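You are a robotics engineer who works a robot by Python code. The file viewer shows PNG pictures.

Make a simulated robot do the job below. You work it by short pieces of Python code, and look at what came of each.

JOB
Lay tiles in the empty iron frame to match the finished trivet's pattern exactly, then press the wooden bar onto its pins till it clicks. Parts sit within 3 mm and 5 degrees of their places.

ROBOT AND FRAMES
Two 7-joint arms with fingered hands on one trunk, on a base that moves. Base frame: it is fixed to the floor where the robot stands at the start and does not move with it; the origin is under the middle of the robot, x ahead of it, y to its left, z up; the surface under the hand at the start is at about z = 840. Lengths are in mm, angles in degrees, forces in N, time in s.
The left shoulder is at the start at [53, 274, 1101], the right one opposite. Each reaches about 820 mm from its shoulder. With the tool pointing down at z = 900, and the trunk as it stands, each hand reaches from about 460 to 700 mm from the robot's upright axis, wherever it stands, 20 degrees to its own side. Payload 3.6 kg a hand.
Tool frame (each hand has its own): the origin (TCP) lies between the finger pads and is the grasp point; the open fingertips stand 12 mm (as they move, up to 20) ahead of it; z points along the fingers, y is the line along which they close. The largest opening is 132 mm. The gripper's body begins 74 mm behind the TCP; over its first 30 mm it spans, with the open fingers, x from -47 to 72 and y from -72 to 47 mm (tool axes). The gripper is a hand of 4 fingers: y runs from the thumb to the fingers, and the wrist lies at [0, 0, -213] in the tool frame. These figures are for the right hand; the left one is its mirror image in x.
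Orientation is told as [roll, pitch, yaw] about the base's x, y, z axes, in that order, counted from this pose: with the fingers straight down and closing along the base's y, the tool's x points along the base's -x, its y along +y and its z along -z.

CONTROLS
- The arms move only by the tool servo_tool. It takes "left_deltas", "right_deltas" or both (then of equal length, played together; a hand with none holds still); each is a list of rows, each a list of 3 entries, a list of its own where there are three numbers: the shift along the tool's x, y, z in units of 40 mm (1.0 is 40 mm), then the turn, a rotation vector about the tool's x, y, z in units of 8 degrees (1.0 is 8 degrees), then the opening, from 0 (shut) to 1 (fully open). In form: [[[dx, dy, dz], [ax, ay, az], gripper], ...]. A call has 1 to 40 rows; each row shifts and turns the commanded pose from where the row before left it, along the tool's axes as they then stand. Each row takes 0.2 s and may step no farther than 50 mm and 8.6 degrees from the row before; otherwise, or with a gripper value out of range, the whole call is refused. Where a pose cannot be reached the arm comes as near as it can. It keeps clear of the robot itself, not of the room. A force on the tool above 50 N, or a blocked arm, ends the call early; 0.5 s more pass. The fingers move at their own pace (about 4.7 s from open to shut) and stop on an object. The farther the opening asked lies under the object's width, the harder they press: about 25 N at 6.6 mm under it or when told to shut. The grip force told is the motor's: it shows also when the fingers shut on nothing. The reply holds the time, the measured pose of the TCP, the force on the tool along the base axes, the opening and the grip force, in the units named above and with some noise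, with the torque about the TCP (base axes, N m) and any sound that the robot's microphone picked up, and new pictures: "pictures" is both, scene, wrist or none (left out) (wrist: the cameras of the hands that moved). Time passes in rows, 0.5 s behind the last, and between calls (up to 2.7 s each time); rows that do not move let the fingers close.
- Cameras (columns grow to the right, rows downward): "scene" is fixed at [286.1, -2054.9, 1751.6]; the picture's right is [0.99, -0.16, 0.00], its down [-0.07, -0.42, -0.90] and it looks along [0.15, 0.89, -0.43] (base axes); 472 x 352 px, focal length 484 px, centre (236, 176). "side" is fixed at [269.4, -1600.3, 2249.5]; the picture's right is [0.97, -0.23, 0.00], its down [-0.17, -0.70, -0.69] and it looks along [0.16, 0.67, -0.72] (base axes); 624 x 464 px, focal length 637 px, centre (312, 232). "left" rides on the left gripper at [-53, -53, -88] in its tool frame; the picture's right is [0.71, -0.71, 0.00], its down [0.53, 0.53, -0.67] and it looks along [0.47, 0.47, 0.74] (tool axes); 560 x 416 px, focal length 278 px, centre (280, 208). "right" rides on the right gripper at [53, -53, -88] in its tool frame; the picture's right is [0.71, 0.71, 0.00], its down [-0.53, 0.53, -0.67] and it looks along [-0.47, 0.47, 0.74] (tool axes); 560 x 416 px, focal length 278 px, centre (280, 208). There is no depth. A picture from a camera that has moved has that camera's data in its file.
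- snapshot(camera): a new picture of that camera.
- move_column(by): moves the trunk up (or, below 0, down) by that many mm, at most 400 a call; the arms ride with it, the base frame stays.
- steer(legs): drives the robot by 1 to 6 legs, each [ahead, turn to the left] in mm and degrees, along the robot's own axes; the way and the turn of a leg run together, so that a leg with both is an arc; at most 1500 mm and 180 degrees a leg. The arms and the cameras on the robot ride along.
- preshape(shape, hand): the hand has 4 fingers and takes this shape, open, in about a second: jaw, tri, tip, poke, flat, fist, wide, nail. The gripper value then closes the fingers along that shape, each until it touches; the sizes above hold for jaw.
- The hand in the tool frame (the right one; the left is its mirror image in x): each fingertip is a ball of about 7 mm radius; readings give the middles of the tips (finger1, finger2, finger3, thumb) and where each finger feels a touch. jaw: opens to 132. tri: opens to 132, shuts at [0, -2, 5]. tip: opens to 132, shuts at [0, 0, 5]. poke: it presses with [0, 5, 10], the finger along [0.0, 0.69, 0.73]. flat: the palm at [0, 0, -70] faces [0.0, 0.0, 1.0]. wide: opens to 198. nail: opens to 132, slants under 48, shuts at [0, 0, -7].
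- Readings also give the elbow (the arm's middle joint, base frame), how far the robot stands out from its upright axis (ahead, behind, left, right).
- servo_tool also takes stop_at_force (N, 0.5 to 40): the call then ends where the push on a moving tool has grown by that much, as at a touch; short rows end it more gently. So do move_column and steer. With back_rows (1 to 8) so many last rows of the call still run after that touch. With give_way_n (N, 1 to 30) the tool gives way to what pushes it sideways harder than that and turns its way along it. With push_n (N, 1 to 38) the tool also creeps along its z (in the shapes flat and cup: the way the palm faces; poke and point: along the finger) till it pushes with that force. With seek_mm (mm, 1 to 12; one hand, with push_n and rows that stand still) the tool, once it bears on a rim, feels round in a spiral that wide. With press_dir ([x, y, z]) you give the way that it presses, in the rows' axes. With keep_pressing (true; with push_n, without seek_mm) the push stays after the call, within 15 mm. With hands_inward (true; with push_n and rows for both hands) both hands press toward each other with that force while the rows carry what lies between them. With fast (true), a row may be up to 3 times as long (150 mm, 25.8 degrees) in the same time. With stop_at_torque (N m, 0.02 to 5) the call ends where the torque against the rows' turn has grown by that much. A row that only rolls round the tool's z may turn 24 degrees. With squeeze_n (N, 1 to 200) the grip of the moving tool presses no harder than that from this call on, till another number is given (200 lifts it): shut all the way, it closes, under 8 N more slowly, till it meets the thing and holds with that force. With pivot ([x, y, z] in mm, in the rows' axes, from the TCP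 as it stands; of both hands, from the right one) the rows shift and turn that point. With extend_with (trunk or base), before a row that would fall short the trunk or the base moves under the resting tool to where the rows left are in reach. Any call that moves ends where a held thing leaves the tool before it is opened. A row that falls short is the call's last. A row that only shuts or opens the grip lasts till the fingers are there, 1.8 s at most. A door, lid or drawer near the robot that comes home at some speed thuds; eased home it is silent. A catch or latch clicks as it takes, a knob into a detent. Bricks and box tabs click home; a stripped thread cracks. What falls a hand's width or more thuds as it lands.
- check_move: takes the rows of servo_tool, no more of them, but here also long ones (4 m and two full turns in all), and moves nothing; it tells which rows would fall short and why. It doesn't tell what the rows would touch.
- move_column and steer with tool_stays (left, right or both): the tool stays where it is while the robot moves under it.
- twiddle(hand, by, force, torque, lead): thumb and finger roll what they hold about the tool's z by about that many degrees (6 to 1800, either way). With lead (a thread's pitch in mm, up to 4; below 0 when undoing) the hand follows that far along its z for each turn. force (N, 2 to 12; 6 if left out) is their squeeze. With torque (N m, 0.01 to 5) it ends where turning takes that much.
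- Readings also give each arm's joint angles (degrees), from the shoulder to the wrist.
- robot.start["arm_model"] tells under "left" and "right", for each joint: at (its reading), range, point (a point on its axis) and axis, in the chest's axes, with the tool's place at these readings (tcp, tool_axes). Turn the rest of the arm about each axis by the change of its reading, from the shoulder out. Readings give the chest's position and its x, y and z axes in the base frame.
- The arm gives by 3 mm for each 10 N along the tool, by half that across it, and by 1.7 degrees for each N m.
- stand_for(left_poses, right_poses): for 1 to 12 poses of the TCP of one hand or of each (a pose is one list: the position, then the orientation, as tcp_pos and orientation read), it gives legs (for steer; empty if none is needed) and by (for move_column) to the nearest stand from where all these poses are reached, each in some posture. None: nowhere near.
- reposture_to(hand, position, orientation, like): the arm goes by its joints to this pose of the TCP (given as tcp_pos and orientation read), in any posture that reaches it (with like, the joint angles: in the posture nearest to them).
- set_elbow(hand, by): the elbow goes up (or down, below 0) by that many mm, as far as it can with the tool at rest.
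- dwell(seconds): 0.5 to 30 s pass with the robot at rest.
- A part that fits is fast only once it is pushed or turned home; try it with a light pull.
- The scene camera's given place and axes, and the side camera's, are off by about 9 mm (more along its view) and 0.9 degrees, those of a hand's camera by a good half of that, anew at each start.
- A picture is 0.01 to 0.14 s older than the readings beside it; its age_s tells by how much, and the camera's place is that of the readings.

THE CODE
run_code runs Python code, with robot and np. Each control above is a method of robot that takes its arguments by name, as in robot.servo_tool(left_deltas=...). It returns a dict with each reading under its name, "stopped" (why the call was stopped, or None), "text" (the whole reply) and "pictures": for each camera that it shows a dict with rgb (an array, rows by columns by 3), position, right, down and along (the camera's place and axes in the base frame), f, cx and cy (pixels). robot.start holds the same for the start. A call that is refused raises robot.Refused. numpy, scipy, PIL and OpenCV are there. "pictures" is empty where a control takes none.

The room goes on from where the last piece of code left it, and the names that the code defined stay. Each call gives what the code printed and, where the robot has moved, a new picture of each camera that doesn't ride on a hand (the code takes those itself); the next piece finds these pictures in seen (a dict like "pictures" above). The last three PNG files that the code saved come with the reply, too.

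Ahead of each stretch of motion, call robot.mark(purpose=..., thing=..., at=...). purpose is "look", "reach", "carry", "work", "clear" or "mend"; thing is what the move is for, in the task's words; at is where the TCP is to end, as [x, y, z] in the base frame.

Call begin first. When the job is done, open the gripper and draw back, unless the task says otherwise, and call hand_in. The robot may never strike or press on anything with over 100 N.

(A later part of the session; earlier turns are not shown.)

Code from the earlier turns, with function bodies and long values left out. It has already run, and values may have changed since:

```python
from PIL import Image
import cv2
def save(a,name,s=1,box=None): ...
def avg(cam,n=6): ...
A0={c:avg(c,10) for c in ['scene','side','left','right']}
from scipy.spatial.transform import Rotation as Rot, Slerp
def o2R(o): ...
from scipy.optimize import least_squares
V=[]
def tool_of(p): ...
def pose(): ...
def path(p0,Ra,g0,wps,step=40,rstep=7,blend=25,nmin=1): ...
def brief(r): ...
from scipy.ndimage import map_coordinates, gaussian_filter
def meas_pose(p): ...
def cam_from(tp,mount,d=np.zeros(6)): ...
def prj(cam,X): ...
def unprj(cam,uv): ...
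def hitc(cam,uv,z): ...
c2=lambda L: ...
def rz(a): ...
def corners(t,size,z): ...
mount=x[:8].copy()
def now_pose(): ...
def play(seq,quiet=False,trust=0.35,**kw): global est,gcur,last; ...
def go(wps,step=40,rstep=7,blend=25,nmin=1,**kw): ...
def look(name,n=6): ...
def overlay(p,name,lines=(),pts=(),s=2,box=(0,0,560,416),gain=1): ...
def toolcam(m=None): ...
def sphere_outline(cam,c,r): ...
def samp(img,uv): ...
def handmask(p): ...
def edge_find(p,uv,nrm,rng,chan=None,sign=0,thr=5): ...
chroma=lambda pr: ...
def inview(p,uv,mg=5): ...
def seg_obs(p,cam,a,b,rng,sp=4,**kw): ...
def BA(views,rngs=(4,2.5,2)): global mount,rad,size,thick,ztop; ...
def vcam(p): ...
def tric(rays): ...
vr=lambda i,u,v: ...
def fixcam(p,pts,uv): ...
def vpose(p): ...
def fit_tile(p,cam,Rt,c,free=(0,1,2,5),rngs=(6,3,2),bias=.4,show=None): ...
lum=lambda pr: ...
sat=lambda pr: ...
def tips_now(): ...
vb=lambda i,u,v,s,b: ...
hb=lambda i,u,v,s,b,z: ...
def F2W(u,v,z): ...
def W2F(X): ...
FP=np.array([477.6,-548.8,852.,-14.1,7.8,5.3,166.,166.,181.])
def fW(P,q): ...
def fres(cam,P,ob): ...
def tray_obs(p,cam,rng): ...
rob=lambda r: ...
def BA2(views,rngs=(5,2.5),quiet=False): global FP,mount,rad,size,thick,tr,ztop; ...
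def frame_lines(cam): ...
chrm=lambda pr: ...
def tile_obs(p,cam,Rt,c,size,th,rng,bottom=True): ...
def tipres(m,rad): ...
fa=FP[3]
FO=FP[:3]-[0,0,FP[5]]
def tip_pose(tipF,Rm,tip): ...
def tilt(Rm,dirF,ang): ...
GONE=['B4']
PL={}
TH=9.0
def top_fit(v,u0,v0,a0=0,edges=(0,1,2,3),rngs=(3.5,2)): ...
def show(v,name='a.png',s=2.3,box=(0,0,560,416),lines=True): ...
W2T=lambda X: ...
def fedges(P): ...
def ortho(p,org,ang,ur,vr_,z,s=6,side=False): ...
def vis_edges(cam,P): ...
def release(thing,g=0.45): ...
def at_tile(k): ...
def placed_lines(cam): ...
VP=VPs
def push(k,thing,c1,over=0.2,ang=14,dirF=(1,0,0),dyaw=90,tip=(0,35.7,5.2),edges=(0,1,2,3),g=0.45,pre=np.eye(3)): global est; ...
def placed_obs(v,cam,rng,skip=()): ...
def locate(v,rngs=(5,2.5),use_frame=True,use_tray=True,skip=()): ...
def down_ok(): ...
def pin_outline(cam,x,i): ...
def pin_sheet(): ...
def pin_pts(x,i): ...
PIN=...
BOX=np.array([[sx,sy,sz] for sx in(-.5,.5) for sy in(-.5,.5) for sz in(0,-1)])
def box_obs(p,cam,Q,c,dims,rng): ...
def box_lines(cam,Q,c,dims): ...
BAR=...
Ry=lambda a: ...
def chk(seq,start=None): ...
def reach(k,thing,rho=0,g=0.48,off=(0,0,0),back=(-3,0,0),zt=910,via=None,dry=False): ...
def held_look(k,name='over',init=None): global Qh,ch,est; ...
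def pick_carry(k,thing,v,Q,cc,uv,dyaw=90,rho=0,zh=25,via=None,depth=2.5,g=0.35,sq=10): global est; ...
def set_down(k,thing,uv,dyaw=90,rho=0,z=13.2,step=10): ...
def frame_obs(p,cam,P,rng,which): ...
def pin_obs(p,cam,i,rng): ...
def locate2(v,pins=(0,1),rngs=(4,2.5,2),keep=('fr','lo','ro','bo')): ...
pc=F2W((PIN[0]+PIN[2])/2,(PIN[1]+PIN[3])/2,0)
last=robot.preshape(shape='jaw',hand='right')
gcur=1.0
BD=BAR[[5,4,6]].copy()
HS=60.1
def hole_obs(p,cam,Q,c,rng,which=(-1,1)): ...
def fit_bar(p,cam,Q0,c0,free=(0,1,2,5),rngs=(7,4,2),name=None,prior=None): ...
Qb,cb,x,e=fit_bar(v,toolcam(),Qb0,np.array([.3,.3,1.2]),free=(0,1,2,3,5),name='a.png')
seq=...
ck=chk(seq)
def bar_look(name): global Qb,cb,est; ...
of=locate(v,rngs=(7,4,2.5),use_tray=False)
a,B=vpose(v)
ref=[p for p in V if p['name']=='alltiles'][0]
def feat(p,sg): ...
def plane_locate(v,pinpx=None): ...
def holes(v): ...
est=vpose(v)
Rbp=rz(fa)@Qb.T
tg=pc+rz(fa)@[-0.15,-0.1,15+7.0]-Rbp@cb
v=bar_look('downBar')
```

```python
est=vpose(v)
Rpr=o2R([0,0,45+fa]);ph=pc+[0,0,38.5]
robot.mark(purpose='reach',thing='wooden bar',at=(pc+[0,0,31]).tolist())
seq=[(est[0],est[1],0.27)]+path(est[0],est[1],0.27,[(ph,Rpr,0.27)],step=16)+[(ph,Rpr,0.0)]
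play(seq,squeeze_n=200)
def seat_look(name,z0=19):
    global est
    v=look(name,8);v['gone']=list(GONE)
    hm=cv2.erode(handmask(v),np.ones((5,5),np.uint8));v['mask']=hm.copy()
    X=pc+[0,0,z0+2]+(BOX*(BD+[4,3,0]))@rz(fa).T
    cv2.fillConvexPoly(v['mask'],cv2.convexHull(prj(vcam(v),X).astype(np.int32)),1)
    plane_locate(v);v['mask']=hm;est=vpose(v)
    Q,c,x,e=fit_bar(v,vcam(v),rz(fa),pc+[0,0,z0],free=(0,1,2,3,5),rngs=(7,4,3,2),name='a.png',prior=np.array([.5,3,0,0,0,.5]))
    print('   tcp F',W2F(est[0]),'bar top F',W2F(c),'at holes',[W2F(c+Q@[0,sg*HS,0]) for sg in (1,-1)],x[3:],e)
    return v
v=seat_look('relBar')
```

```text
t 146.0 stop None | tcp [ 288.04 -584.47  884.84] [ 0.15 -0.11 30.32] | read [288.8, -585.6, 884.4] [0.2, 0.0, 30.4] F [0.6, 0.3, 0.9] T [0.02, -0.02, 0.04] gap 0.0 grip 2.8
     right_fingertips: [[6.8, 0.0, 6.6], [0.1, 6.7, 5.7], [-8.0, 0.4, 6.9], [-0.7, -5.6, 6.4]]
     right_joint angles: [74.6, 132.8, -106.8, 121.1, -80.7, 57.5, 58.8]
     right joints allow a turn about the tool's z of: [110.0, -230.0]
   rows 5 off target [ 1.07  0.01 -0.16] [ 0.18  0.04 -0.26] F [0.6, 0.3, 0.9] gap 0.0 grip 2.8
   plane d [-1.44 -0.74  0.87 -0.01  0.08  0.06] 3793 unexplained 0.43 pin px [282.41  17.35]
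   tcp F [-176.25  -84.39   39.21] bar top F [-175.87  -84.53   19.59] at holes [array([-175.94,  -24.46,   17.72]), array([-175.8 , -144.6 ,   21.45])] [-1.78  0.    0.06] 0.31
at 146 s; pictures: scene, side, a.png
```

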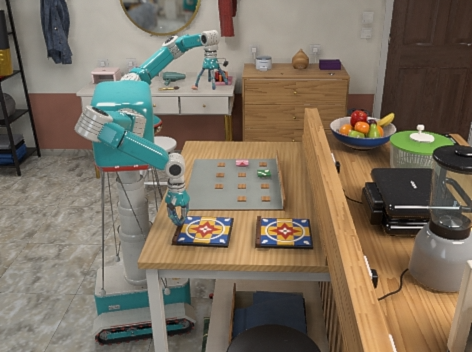

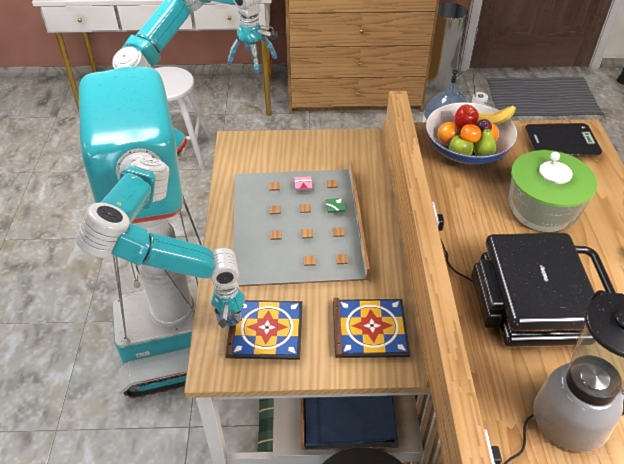

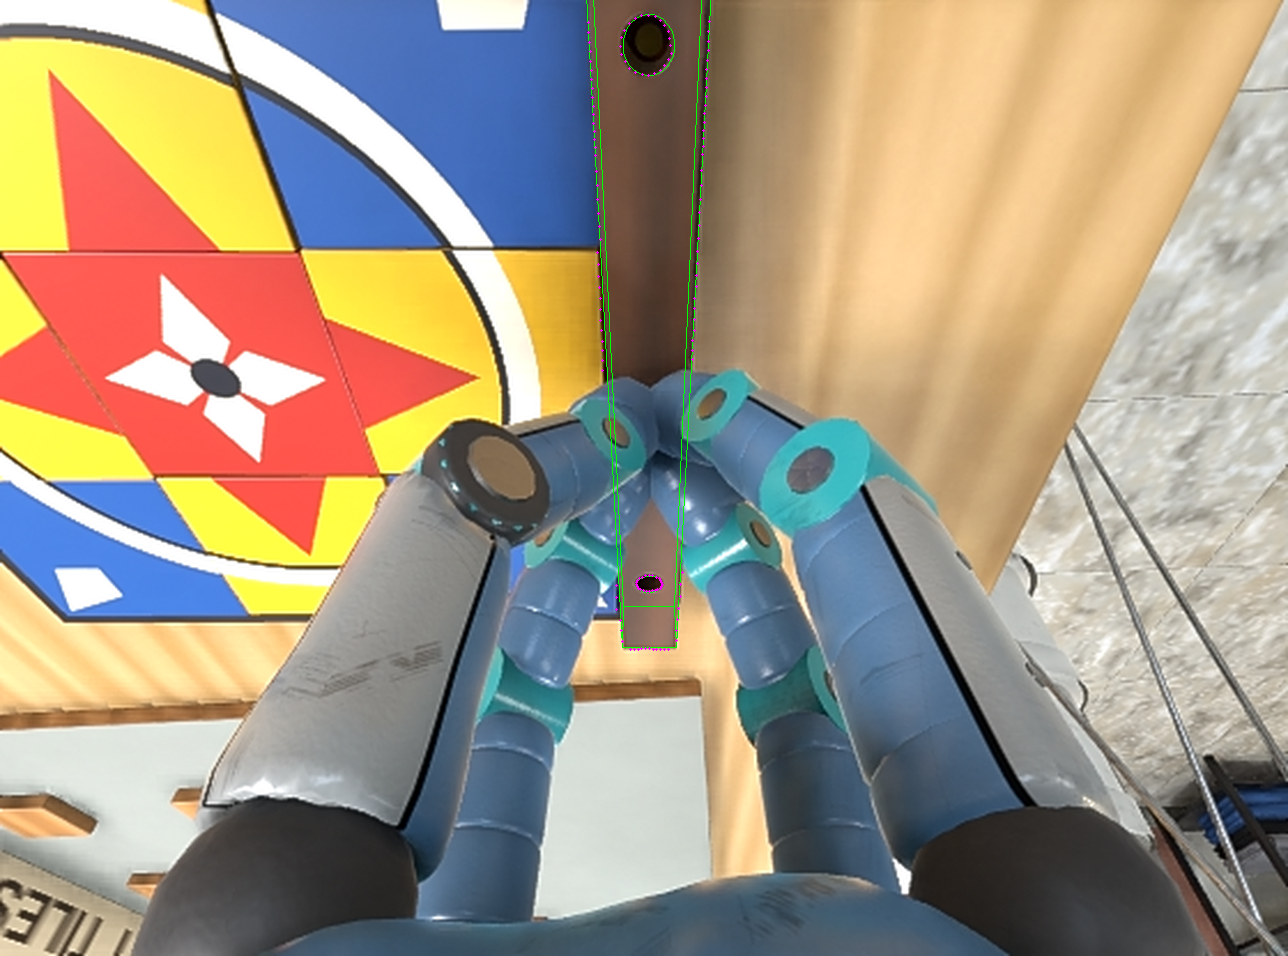

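```python
def widths(p,rows=(45,60,80,100,130,150,262,275)):
    out=[]
    for r in rows:
        pr=p['rgb'][r-2:r+3,235:335].mean(0);s=pr[:,0]-pr[:,2]*.9
        out.append((r,pr[:,0].round().astype(int)))
    return out
overlay(v,'a.png',*v['bar'],s=9,box=(235,0,335,110),gain=2)
overlay(v,'b.png',s=9,box=(235,0,335,110),gain=2)
def fit_holes(p,z0):
    cam=vcam(p);x=np.array([0,0,z0,0,0.]);mk=lambda x:(rz(fa)@Rot.from_rotvec([x[3],0,x[4]],degrees=True).as_matrix(),pc+rz(fa)@x[:3])
    for rng in (4,3,2):
        Q,c=mk(x);ob=hole_obs(p,cam,Q,c,rng)
        for a,b,kw in [((8,-85,0),(8,-28,0),dict(chan=lambda pr:pr[...,2])),((-8,91,0),(8,91,0),{}),((8,68,0),(8,91,0),{}),((-8,68,0),(-8,91,0),{})]:
            a=np.array(a,float);b=np.array(b,float);ob+=[(a+(b-a)*s_,e,n) for s_,e,n in seg_obs(p,cam,c+Q@a,c+Q@b,rng,**kw)]
        o=[np.array(z) for z in zip(*ob)]
        s=least_squares(lambda y:np.r_[((prj(cam,o[0]@mk(y)[0].T+mk(y)[1])-o[1])*o[2]).sum(1),y[:2]*.7],x,loss='soft_l1',f_scale=.5);x=s.x
    Q,c=mk(x);print('   bar',x,'top at holes',[W2F(c+Q@[0,sg*HS,0]) for sg in (1,-1)],np.median(np.abs(s.fun)).round(2));return Q,c
Q,c=fit_holes(v,18.5)
```

```text
bar [ 0.46 -0.44 17.69 -0.56  0.18] top at holes [array([-175.81,  -23.94,   17.09]), array([-175.42, -144.13,   18.28])] 0.24
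at 146 s; pictures: a.png, b.png
```

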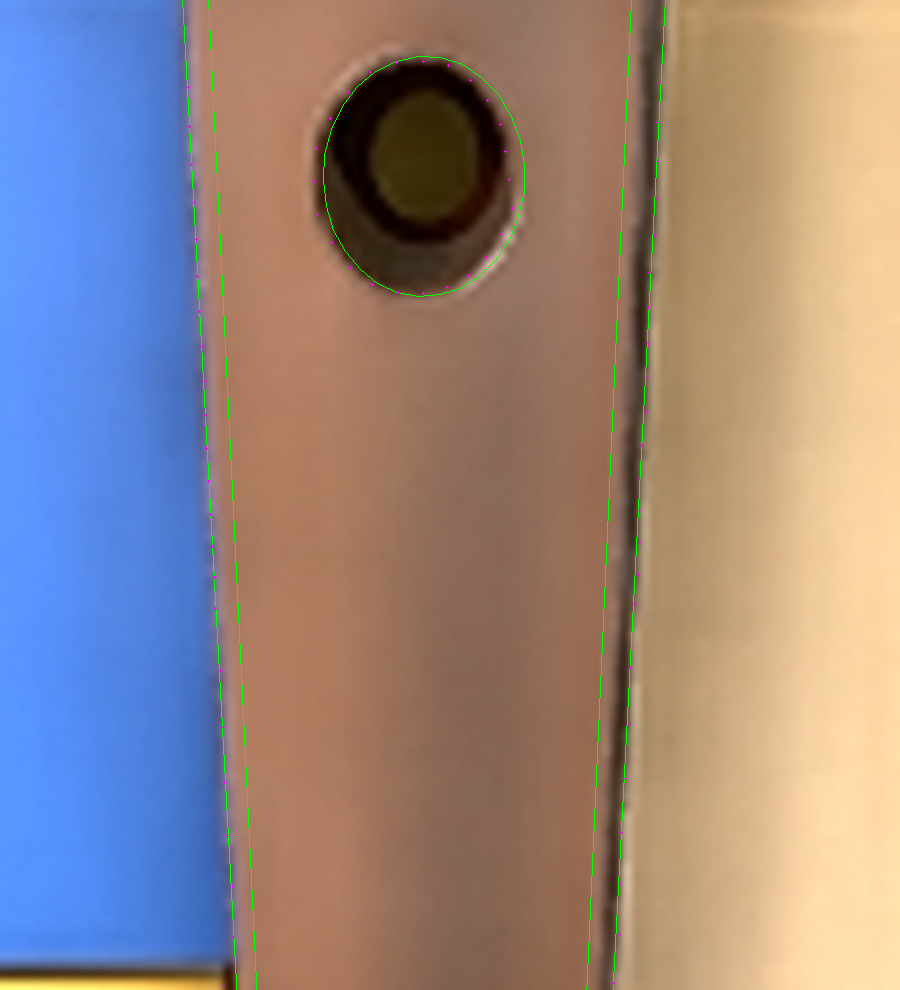

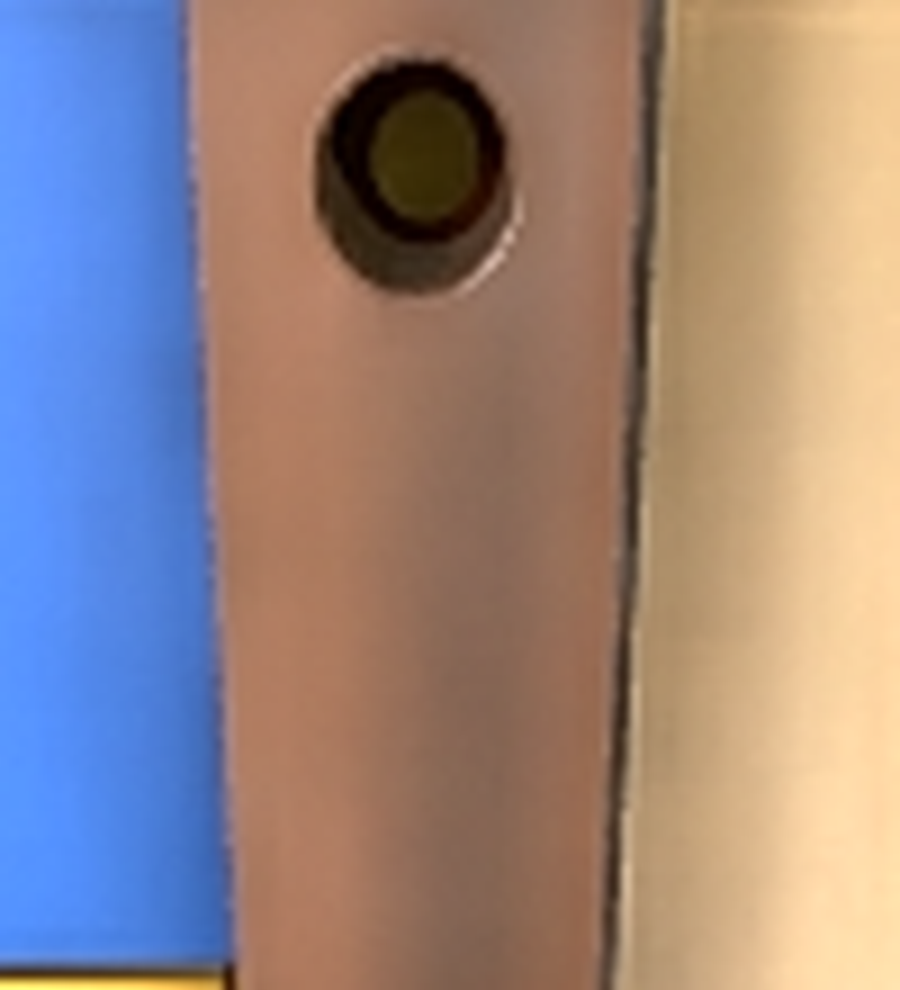

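```python
robot.mark(purpose='work',thing='wooden bar',at=(pc+[0,0,28]).tolist())
seq=[(pc+rz(fa)@[0,-.4,z],Rpr,0.0) for z in (36,32.5,30,28,26,24,22,20,18.5,17)]
play(seq,stop_at_force=26)
print(last['text']);print(W2F(now_pose()[0]))
v=seat_look('pressBar',15.5);fit_holes(v,15.5)
overlay(v,'b.png',s=9,box=(235,0,335,110),gain=2)
```

```text
t 148.6 stop stopped in row 10 (right hand): the force on the tool changed by as much as was asked; the commanded pose now lies on the row's line, as far along as the tool got | tcp [ 286.44 -585.07  874.59] [-0.26  0.07 30.29] | read [288.5, -586.6, 875.3] [-0.4, 0.0, 30.3] F [-0.8, -0.3, 8.1] T [-0.05, 0.06, -0.01] gap 0.0 grip 24.9
     right_fingertips: [[4.4, -0.2, 6.0], [-0.2, 5.4, 4.5], [-6.2, 0.1, 5.2], [0.8, -3.0, 4.4]]
     right_joint angles: [73.1, 131.6, -107.8, 120.8, -81.8, 54.9, 59.4]
     right joints allow a turn about the tool's z of: [110.0, -230.0]
     heard: snap
     stopped in row 10 (right hand): the force on the tool changed by as much as was asked; the commanded pose now lies on the row's line, as far along as the tool got
   rows 10 off target [ 0.22 -0.4  11.66] [-0.3  -0.14 -0.33] F [-0.8, -0.3, 8.1] gap 0.0 grip 24.9
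t: 148.6
left_tcp_pos: [498.2, 229.1, 1152.9]
left_orientation: [-0.1, 0.0, 2.0]
left_contact_force: [-0.4, 0.1, 0.4]
left_wrist_torque: [0.0, 0.0, 0.01]
left_finger_gap: 131.9
left_grasp_force: 0.1
left_shape: jaw
left_fingertips: [[-73.0, -0.4, 5.4], [0.0, 72.5, 5.8], [73.5, -0.3, 5.2], [0.0, -73.3, 5.4]]
left_joint angles: [109.9, 63.6, -72.2, 97.5, -62.6, 103.3, -28.5]
left_elbow: [334.8, 455.4, 1288.3]
right_tcp_pos: [288.5, -586.6, 875.3]
right_orientation: [-0.4, 0.0, 30.3]
right_contact_force: [-0.8, -0.3, 8.1]
right_wrist_torque: [-0.05, 0.06, -0.01]
right_finger_gap: 0.0
right_grasp_force: 24.9
right_shape: jaw
right_fingertips: [[4.4, -0.2, 6.0], [-0.2, 5.4, 4.5], [-6.2, 0.1, 5.2], [0.8, -3.0, 4.4]]
right_joint angles: [73.1, 131.6, -107.8, 120.8, -81.8, 54.9, 59.4]
right_elbow: [45.9, -556.9, 1249.7]
right joints allow a turn about the tool's z of: [110.0, -230.0]
trunk travel left (down, up): [-403.0, 273.0]
robot x, y, heading: [77.1, -0.2, 2.0]
stands out: [506.0, 252.0, 513.0, 695.0]
chest position: [87.3, 0.2, 1124.8]
chest axes: [[0.9987, 0.0346, -0.0368], [-0.0346, 0.9994, -0.0006], [0.0368, 0.0018, 0.9993]]
heard: snap
stopped in row 10 (right hand): the force on the tool changed by as much as was asked; the commanded pose now lies on the row's line, as far along as the tool got
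[-175.76  -84.33   28.66]
   plane d [-1.33 -1.2   0.75 -0.15  0.14  0.1 ] 1097 unexplained 0.38 pin px [281.4   27.97]
   tcp F [-176.76  -85.82   29.41] bar top F [-176.22  -84.28   17.53] at holes [array([-176.29,  -24.19,   16.38]), array([-176.15, -144.37,   18.68])] [-1.09  0.    0.06] 0.28
   bar [ 0.1  -0.76 17.74 -1.45  0.12] top at holes [array([-176.1 ,  -24.28,   16.22]), array([-175.85, -144.44,   19.27])] 0.24
at 149 s; pictures: scene, side, a.png, b.png
```

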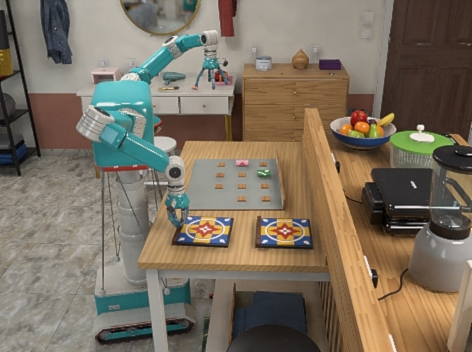

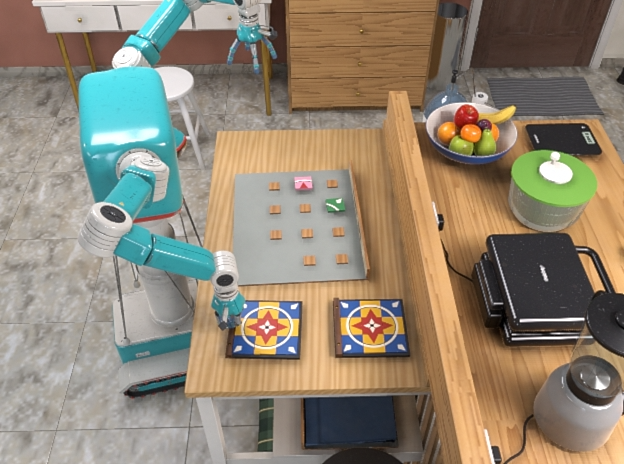

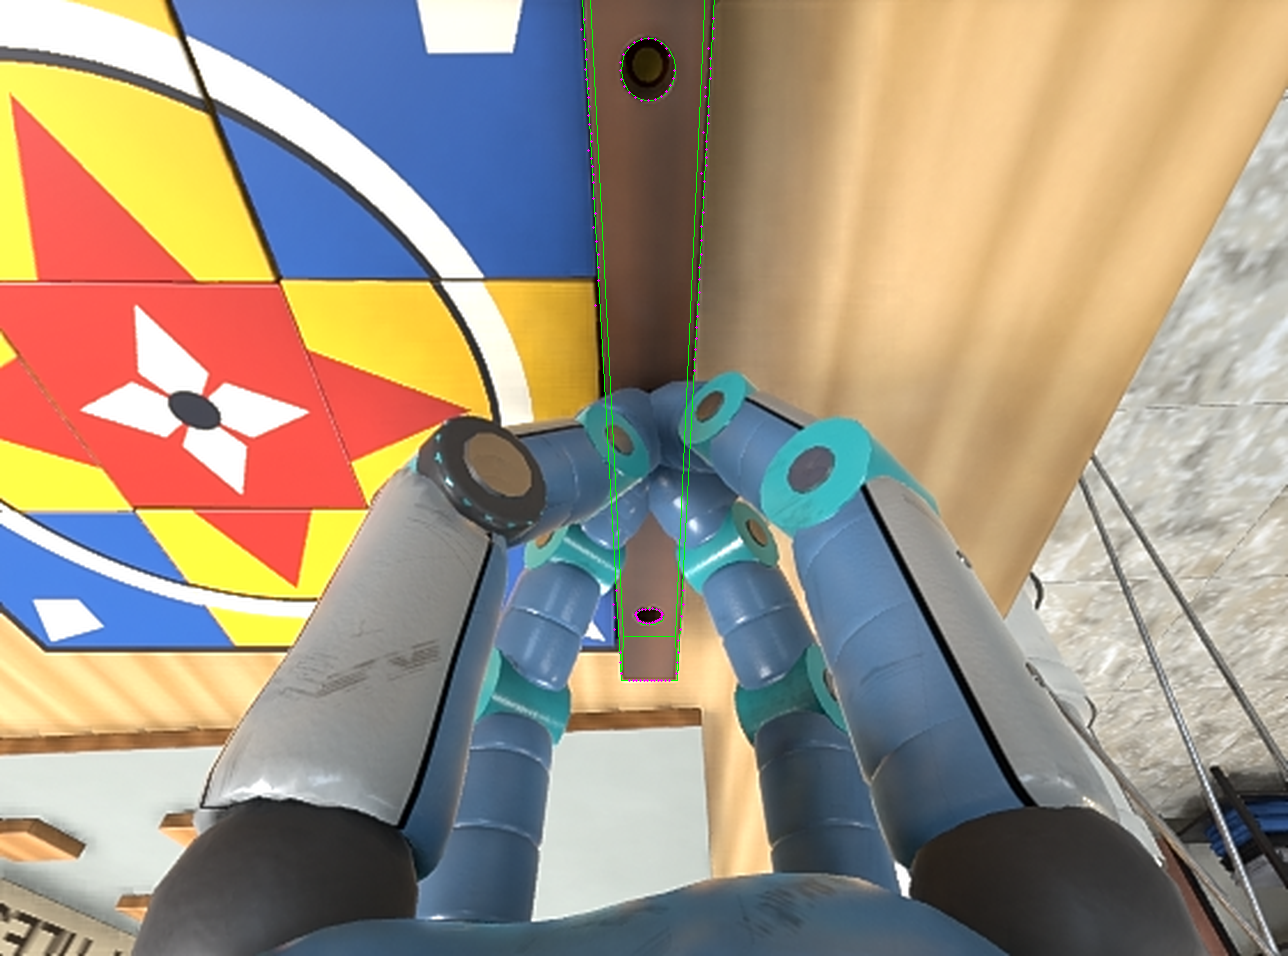

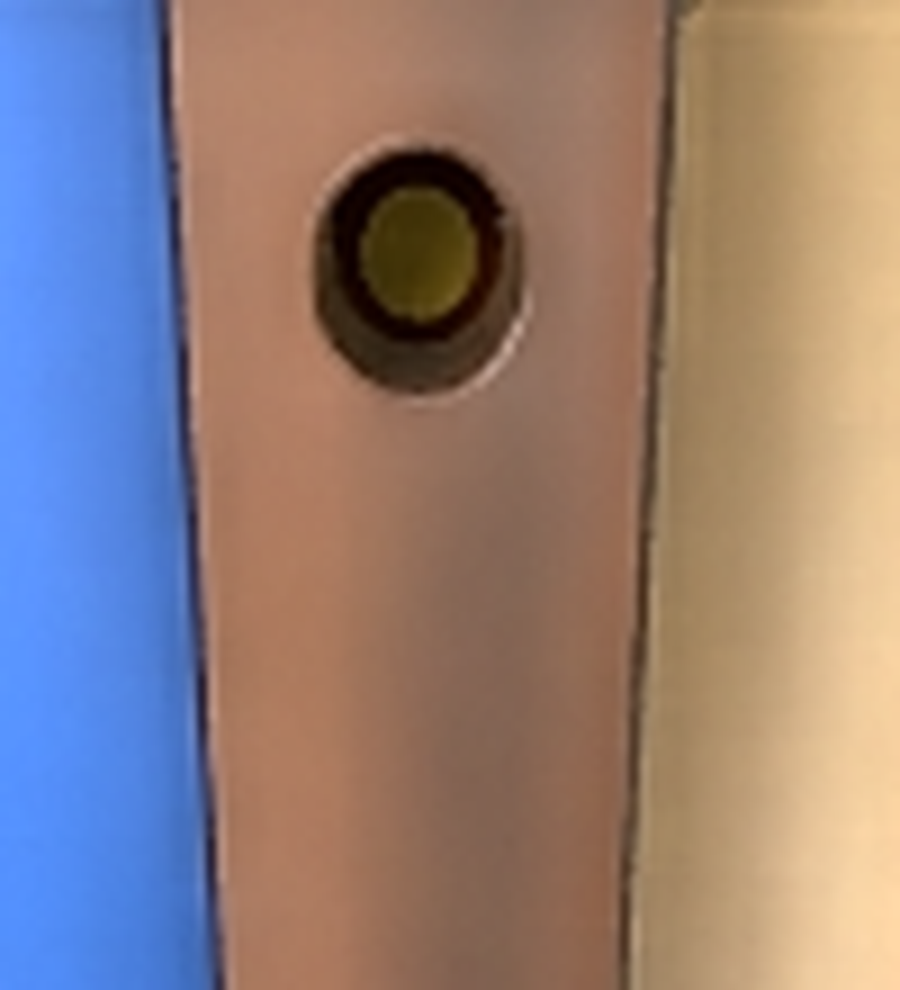

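```python
VN={p['name']:p for p in V}
def rowedge(p,c0,c1,r0,rng=3,ch_=lum):
    return np.median([edge_find(p,np.array([c,r0],float),np.array([0,1.]),rng,chan=ch_)[1] for c in np.arange(c0,c1,1.)])
for n,rb,rr,rh in [('relBar',281.6,269.3,253),('pressBar',295.2,282.6,267)]:
    p=VN[n];cam=vcam(p);b=rowedge(p,276,290,rb);r_=rowedge(p,261,267,rr);r2=rowedge(p,35,100,rr)
    def zat(uv,vv):
        o=W2F(cam[0]);d=unprj(cam,uv)@rz(fa);return (o+d*(vv-o[1])/d[1])[2]
    print(n,'rows',b,r_,r2,'bar end z',zat((283,b),-83.6+91.1),'rim z',zat((264,r_),FP[4]),zat((67,r2),FP[4]))
# on the tray, for the bar's own length
for n in ('preBar','atBar'):
    p=VN[n];Q,c,x,e=fit_bar(p,vcam(p),rz(BAR[2]),BAR[[0,1,3]]+[1.8,0,0]);uv=prj(vcam(p),c+Q@[0,91.1,0]);b=rowedge(p,uv[0]-6,uv[0]+6,uv[1]);print(n,(hitc(vcam(p),(uv[0],b),c[2])-c)@Q)
ims=[]
for n,y in [('relBar',240),('pressBar',254)]:
    overlay(VN[n],'/tmp/t.bmp',s=10,box=(252,y,312,y+50),gain=1.3);ims.append(np.array(Image.open('/tmp/t.bmp')))
Image.fromarray(np.hstack(ims)).save('a.png')
save(avg('scene',10)['rgb'],'b.png',8,(165,205,325,260))
save(avg('side',10)['rgb'],'c.png',6,(215,285,425,375))
```

```text
relBar rows 281.66943846934737 269.45682996322523 270.4605575275521 bar end z 16.621939409521445 rim z 6.237805249593393 5.953629748270245
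pressBar rows 295.4778619602175 283.4682793538119 283.4578888053271 bar end z 15.528061788575357 rim z 6.06239566128103 5.600550217059151
preBar [ 0.   91.25  0.  ]
atBar [-0.  91.3  0. ]
at 149 s; pictures: a.png, b.png, c.png
```

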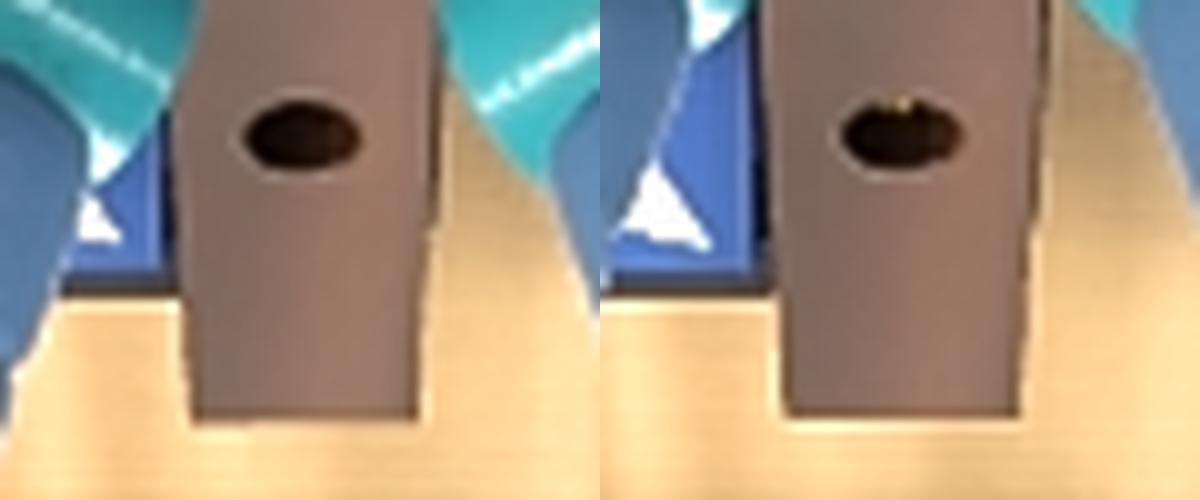

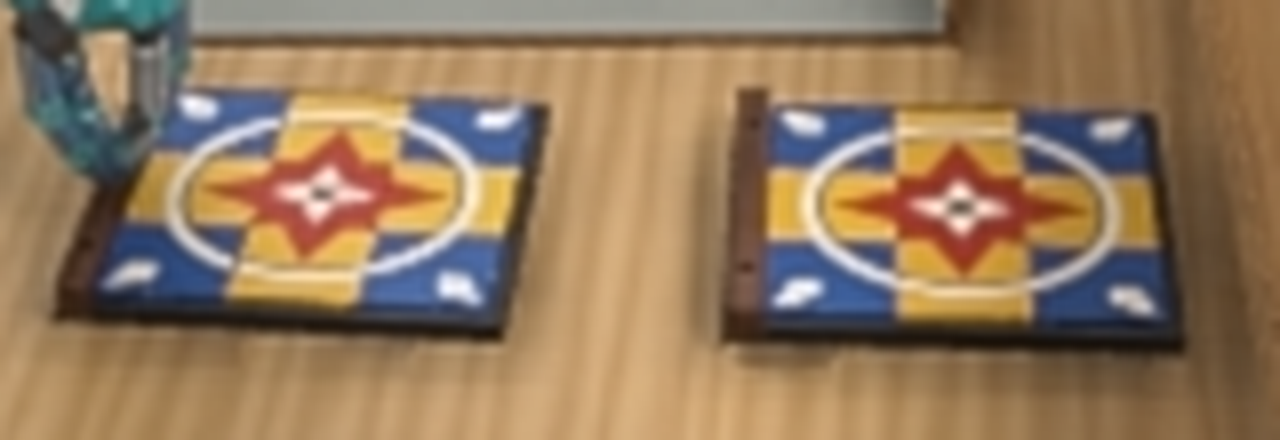

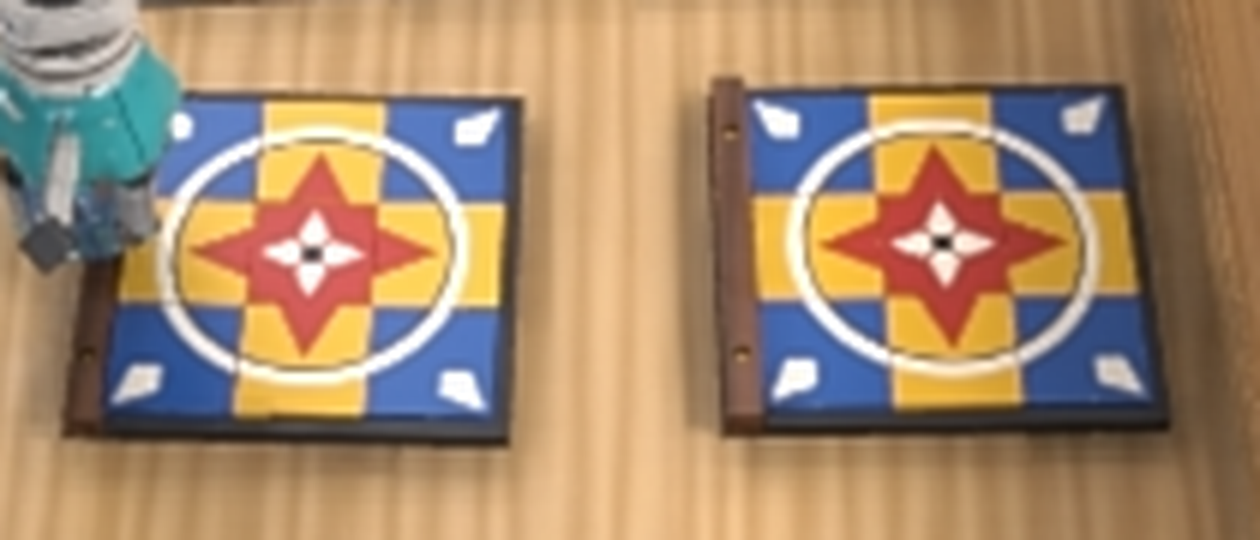

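```python
est=(vpose(V[-1])[0]-[0,0,2.6],vpose(V[-1])[1])
Rpl=tilt(Rpr,(1,0,0),6)
robot.mark(purpose='reach',thing='wooden bar',at=(pc+[0,0,21.5]).tolist())
p1=pc+[0,0,27.5]-Rpl@[0,0,5]
play([(est[0]+[0,0,4],est[1],0.0)]+path(est[0]+[0,0,4],est[1],0.27,[(p1,Rpl,0.27)])+[(p1,Rpl,0.28)],squeeze_n=10)
v=seat_look('prePull',15.5);fit_holes(v,15.5)
print([W2F(est[0]+est[1]@np.array(t)).round(1) for t in last['right_fingertips']])
```

```text
t 149.9 stop None | tcp [ 288.34 -583.1   877.21] [-3.81 -4.78 31.05] | read [289.4, -583.2, 877.9] [-3.7, -4.9, 31.1] F [0.7, 0.0, -0.6] T [0.01, 0.0, -0.02] gap 38.6 grip 0.1
     right_fingertips: [[25.7, 0.6, 5.7], [0.4, 25.7, 5.5], [-26.3, 0.9, 5.7], [-0.6, -25.7, 4.7]]
     right_joint angles: [73.2, 135.6, -108.9, 124.1, -83.6, 48.7, 58.7]
     right joints allow a turn about the tool's z of: [110.0, -230.0]
   rows 5 off target [ 2.02  1.76 -1.2 ] [ 0.73 -0.26  0.33] F [0.7, 0.0, -0.6] gap 38.6 grip 0.1
   plane d [-0.35 -0.4   1.07 -0.12 -0.11 -0.07] 4372 unexplained 0.41 pin px [294.59  10.78]
   tcp F [-175.31  -81.85   32.34] bar top F [-175.86  -83.69   15.48] at holes [array([-175.86,  -23.59,   15.3 ]), array([-175.85, -143.79,   15.67])] [-0.18  0.    0.  ] 0.17
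   bar [ 0.15 -0.14 15.63 -0.26  0.07] top at holes [array([-176.  ,  -23.63,   15.35]), array([-175.86, -143.83,   15.91])] 0.16
[array([-193.1,  -99.6,   24.5]), array([-193.1,  -64. ,   25.1]), array([-156.9,  -62.5,   28.9]), array([-156.2,  -99.5,   29.5])]
at 150 s; pictures: scene, side, a.png
```

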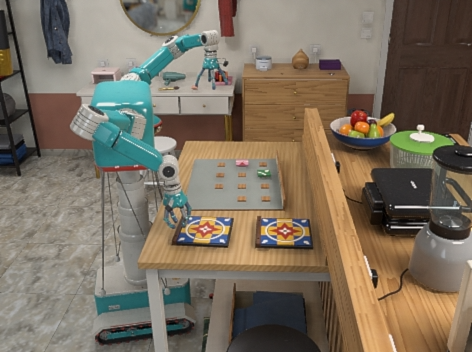

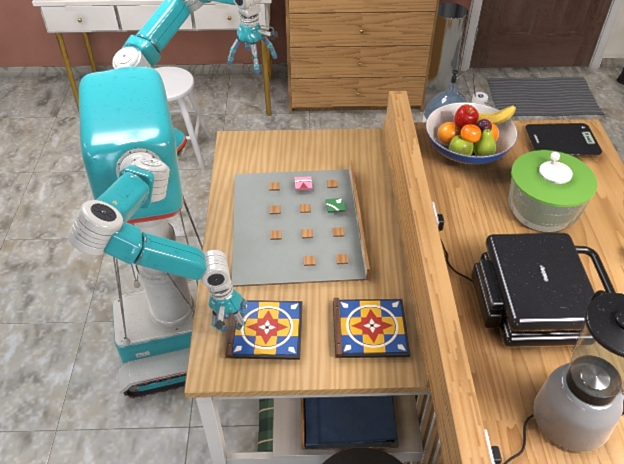

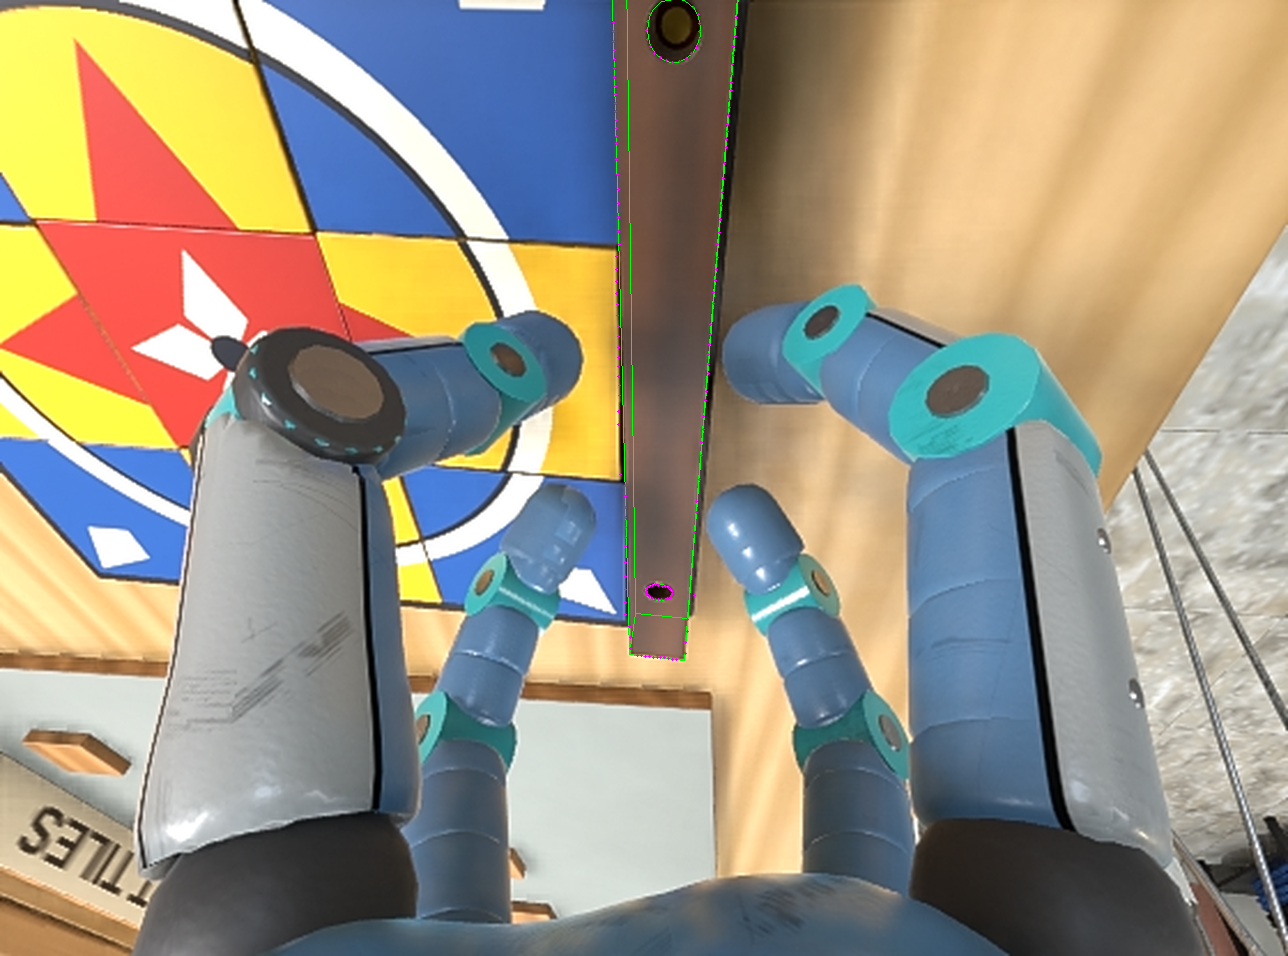

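```python
p2=pc+rz(fa)@[0,1.0,15.5]-Rpl@[0,0,5]
play(path(est[0],est[1],gcur,[(p2,Rpl,0.27)],step=12)+[(p2,Rpl,0.1)],squeeze_n=12,stop_at_force=8)
print(W2F(now_pose()[0]))
if not last['stopped'] and last['right_finger_gap']>16:
    robot.mark(purpose='work',thing='wooden bar',at=(est[0]+[0,0,3]).tolist())
    e0=est
    play([(e0[0]+[0,0,z],e0[1],0.1) for z in (.7,1.4,2.1,2.8,3.5)],stop_at_force=3+max(0,last['right_contact_force'][2]))
    print(W2F(now_pose()[0]))
v=seat_look('pull',15.5);fit_holes(v,15.5)
```

```text
t 152.1 stop None | tcp [ 288.92 -581.67  865.66] [-4.38 -4.32 30.75] | read [289.7, -583.3, 867.4] [-4.3, -4.3, 30.8] F [0.1, -0.1, 2.3] T [-0.01, -0.01, -0.04] gap 27.5 grip 12.2
     right_fingertips: [[17.2, 0.2, 4.5], [0.1, 16.7, 4.1], [-16.5, 0.3, 3.9], [-0.2, -17.1, 3.5]]
     right_touch: [[15.4, -4.0, 6.7], [-3.7, 15.1, 6.6], [-13.6, 3.4, 6.5], [2.3, -13.6, 5.8]]
     right_joint angles: [72.0, 134.1, -110.3, 124.3, -86.2, 46.3, 61.2]
     right joints allow a turn about the tool's z of: [110.0, -230.0]
   rows 4 off target [ 2.21  1.46 -0.22] [-0.04 -0.11 -0.01] F [0.1, -0.1, 2.3] gap 27.5 grip 12.2
[-174.81  -80.64   20.25]
t 154.0 stop stopped in row 5 (right hand): the force on the tool changed by as much as was asked; the commanded pose now lies on the row's line, as far along as the tool got | tcp [ 287.41 -582.99  868.12] [-4.36 -4.26 30.76] | read [288.2, -582.4, 867.4] [-4.4, -4.3, 30.7] F [-1.5, 1.7, -1.3] T [0.0, -0.07, -0.05] gap 27.4 grip 12.0
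     right_fingertips: [[17.2, 0.2, 4.5], [0.1, 16.7, 4.1], [-16.5, 0.3, 3.9], [-0.1, -14.8, 2.1]]
     right_touch: [[14.3, -3.8, 7.0], [-3.8, 14.9, 7.8], [-15.4, 3.5, 7.5], [3.1, -13.8, 7.8]]
     right_joint angles: [71.9, 134.2, -110.0, 124.4, -86.2, 46.5, 61.2]
     right joints allow a turn about the tool's z of: [110.0, -230.0]
     stopped in row 5 (right hand): the force on the tool changed by as much as was asked; the commanded pose now lies on the row's line, as far along as the tool got
   rows 5 off target [-0.07  0.74 -2.42] [-0.07 -0.06 -0.06] F [-1.5, 1.7, -1.3] gap 27.4 grip 12.0
[-176.22  -81.21   21.48]
   plane d [-1.04 -0.66  0.02 -0.09 -0.03 -0.16] 3195 unexplained 0.39 pin px [284.36  17.65]
   tcp F [-177.07  -82.11   21.49] bar top F [-175.98  -83.65   15.87] at holes [array([-175.84,  -23.55,   15.45]), array([-176.12, -143.75,   16.29])] [-0.4   0.   -0.13] 0.19
   bar [ 0.13  0.03 15.44 -0.12 -0.04] top at holes [array([-175.9 ,  -23.47,   15.31]), array([-175.99, -143.67,   15.56])] 0.17
at 154 s; pictures: scene, side, a.png
```

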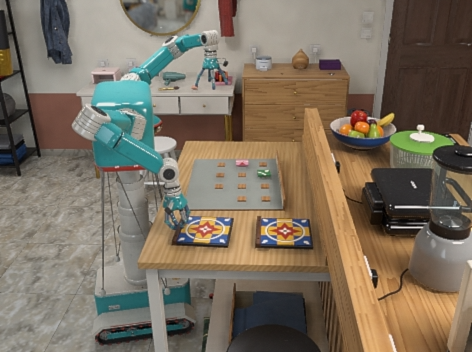

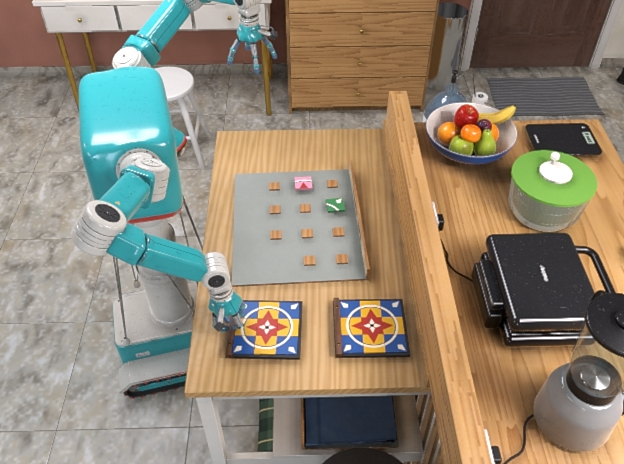

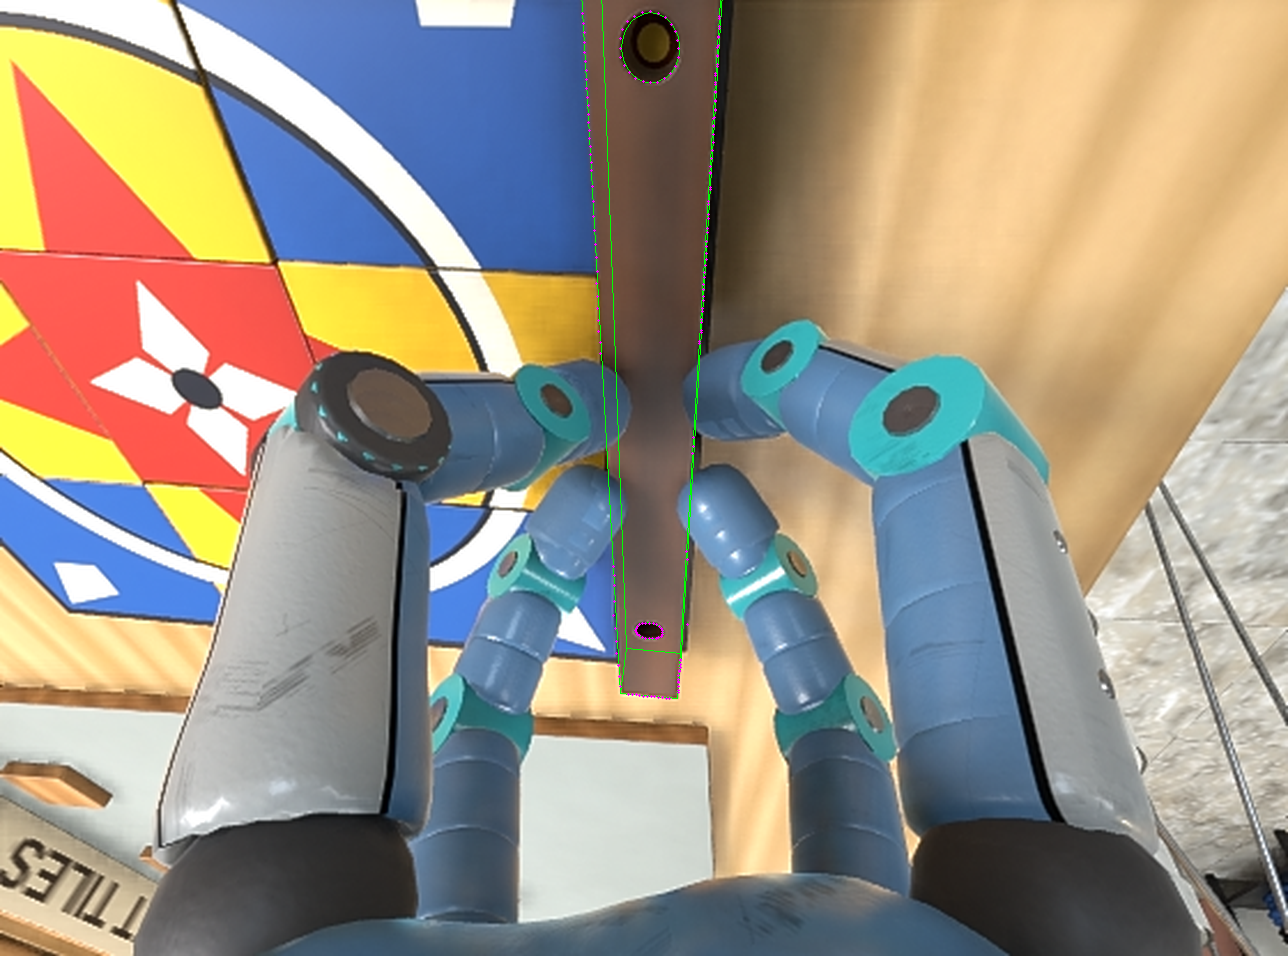

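```python
pe=F2W(-75,-90,150)
seq=[(est[0],est[1],0.28)]+path(est[0],est[1],0.28,[(est[0]+[0,0,40],est[1],0.5),(pe,Rpr,1.0)],step=30,blend=25)+[(pe,Rpr,1.0)]
ck=chk(seq);print(ck);assert 'every row' in ck
robot.mark(purpose='clear',thing='wooden bar',at=pe.tolist())
play(seq,squeeze_n=200)
```

```text
every row is in reach
t 157.2 stop None | tcp [ 384.04 -615.66  993.98] [ 0.04 -0.05 30.64] | read [385.2, -616.3, 995.5] [0.0, 0.0, 30.7] F [-0.5, -0.1, 0.4] T [-0.03, -0.02, -0.03] gap 131.3 grip 0.0
     right_fingertips: [[73.0, 0.2, 5.1], [-0.1, 73.3, 4.4], [-73.1, 0.2, 5.6], [0.1, -72.6, 5.1]]
     right_joint angles: [75.3, 122.1, -84.2, 101.2, -70.4, 80.3, 55.1]
     right joints allow a turn about the tool's z of: [110.0, -220.0]
   rows 11 off target [ 0.95  0.36 -1.54] [ 0.03 -0.01  0.05] F [-0.5, -0.1, 0.4] gap 131.3 grip 0.0
at 157 s; pictures: scene, side
```

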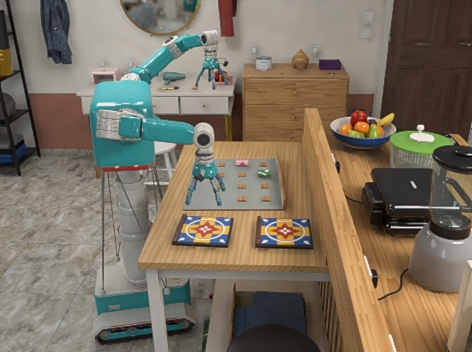

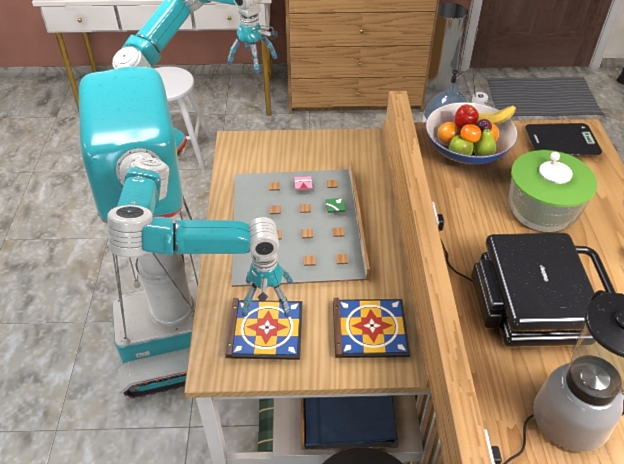

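```python
v=look('final',10);v['gone']=list(GONE);v['read']=dict(last);v['read']['right_fingertips']=tips_now().tolist()
locate2(v,pins=(),keep=('lo','bo'))
for k in PL:
    x,inf=top_fit(v,*PL[k],rngs=(2.5,2));nom=-83.8+55.3*np.round((x[:2]+83.8)/55.3);print(k,x,'off place',x[:2]-nom)
fit_holes(v,15.3)
save(v['rgb'],'a.png',2)
save(ortho(v,FO[:2],fa,(-195,20),(-185,20),FO[2]+9,s=4),'b.png')
s1=avg('side',8)['rgb']
save(np.hstack([A0['side']['rgb'][155:375,210:430],s1[155:375,210:430]]),'c.png',3.2)
```

```text
locate2 d [ 0.58 -0.31  0.15 -0.02 -0.05 -0.01] n 73 rms 0.23 {'lo': (32, -0.02), 'bo': (35, 0.05)}
B4 [-27.75 -27.99  -0.08] off place [0.75 0.51]
Y4 [-27.49 -82.53  -0.05] off place [1.01 1.27]
B2 [ -27.81 -137.3    -0.2 ] off place [0.69 1.8 ]
Y1 [-82.72 -27.97  -0.28] off place [1.08 0.53]
R [-82.59 -83.34  -0.87] off place [1.21 0.46]
Y2 [ -82.92 -139.05   -0.68] off place [0.88 0.05]
B3 [-138.68  -27.82   -0.97] off place [0.42 0.68]
B1 [-138.88 -138.48   -0.18] off place [0.22 0.62]
Y3 [-138.29  -83.8    -0.38] off place [ 0.81 -0.  ]
   bar [ 0.64  0.52 13.96  0.48 -0.19] top at holes [array([-175.24,  -22.97,   14.46]), array([-175.63, -143.17,   13.45])] 0.07
at 157 s; pictures: scene, side, a.png, b.png, c.png
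```

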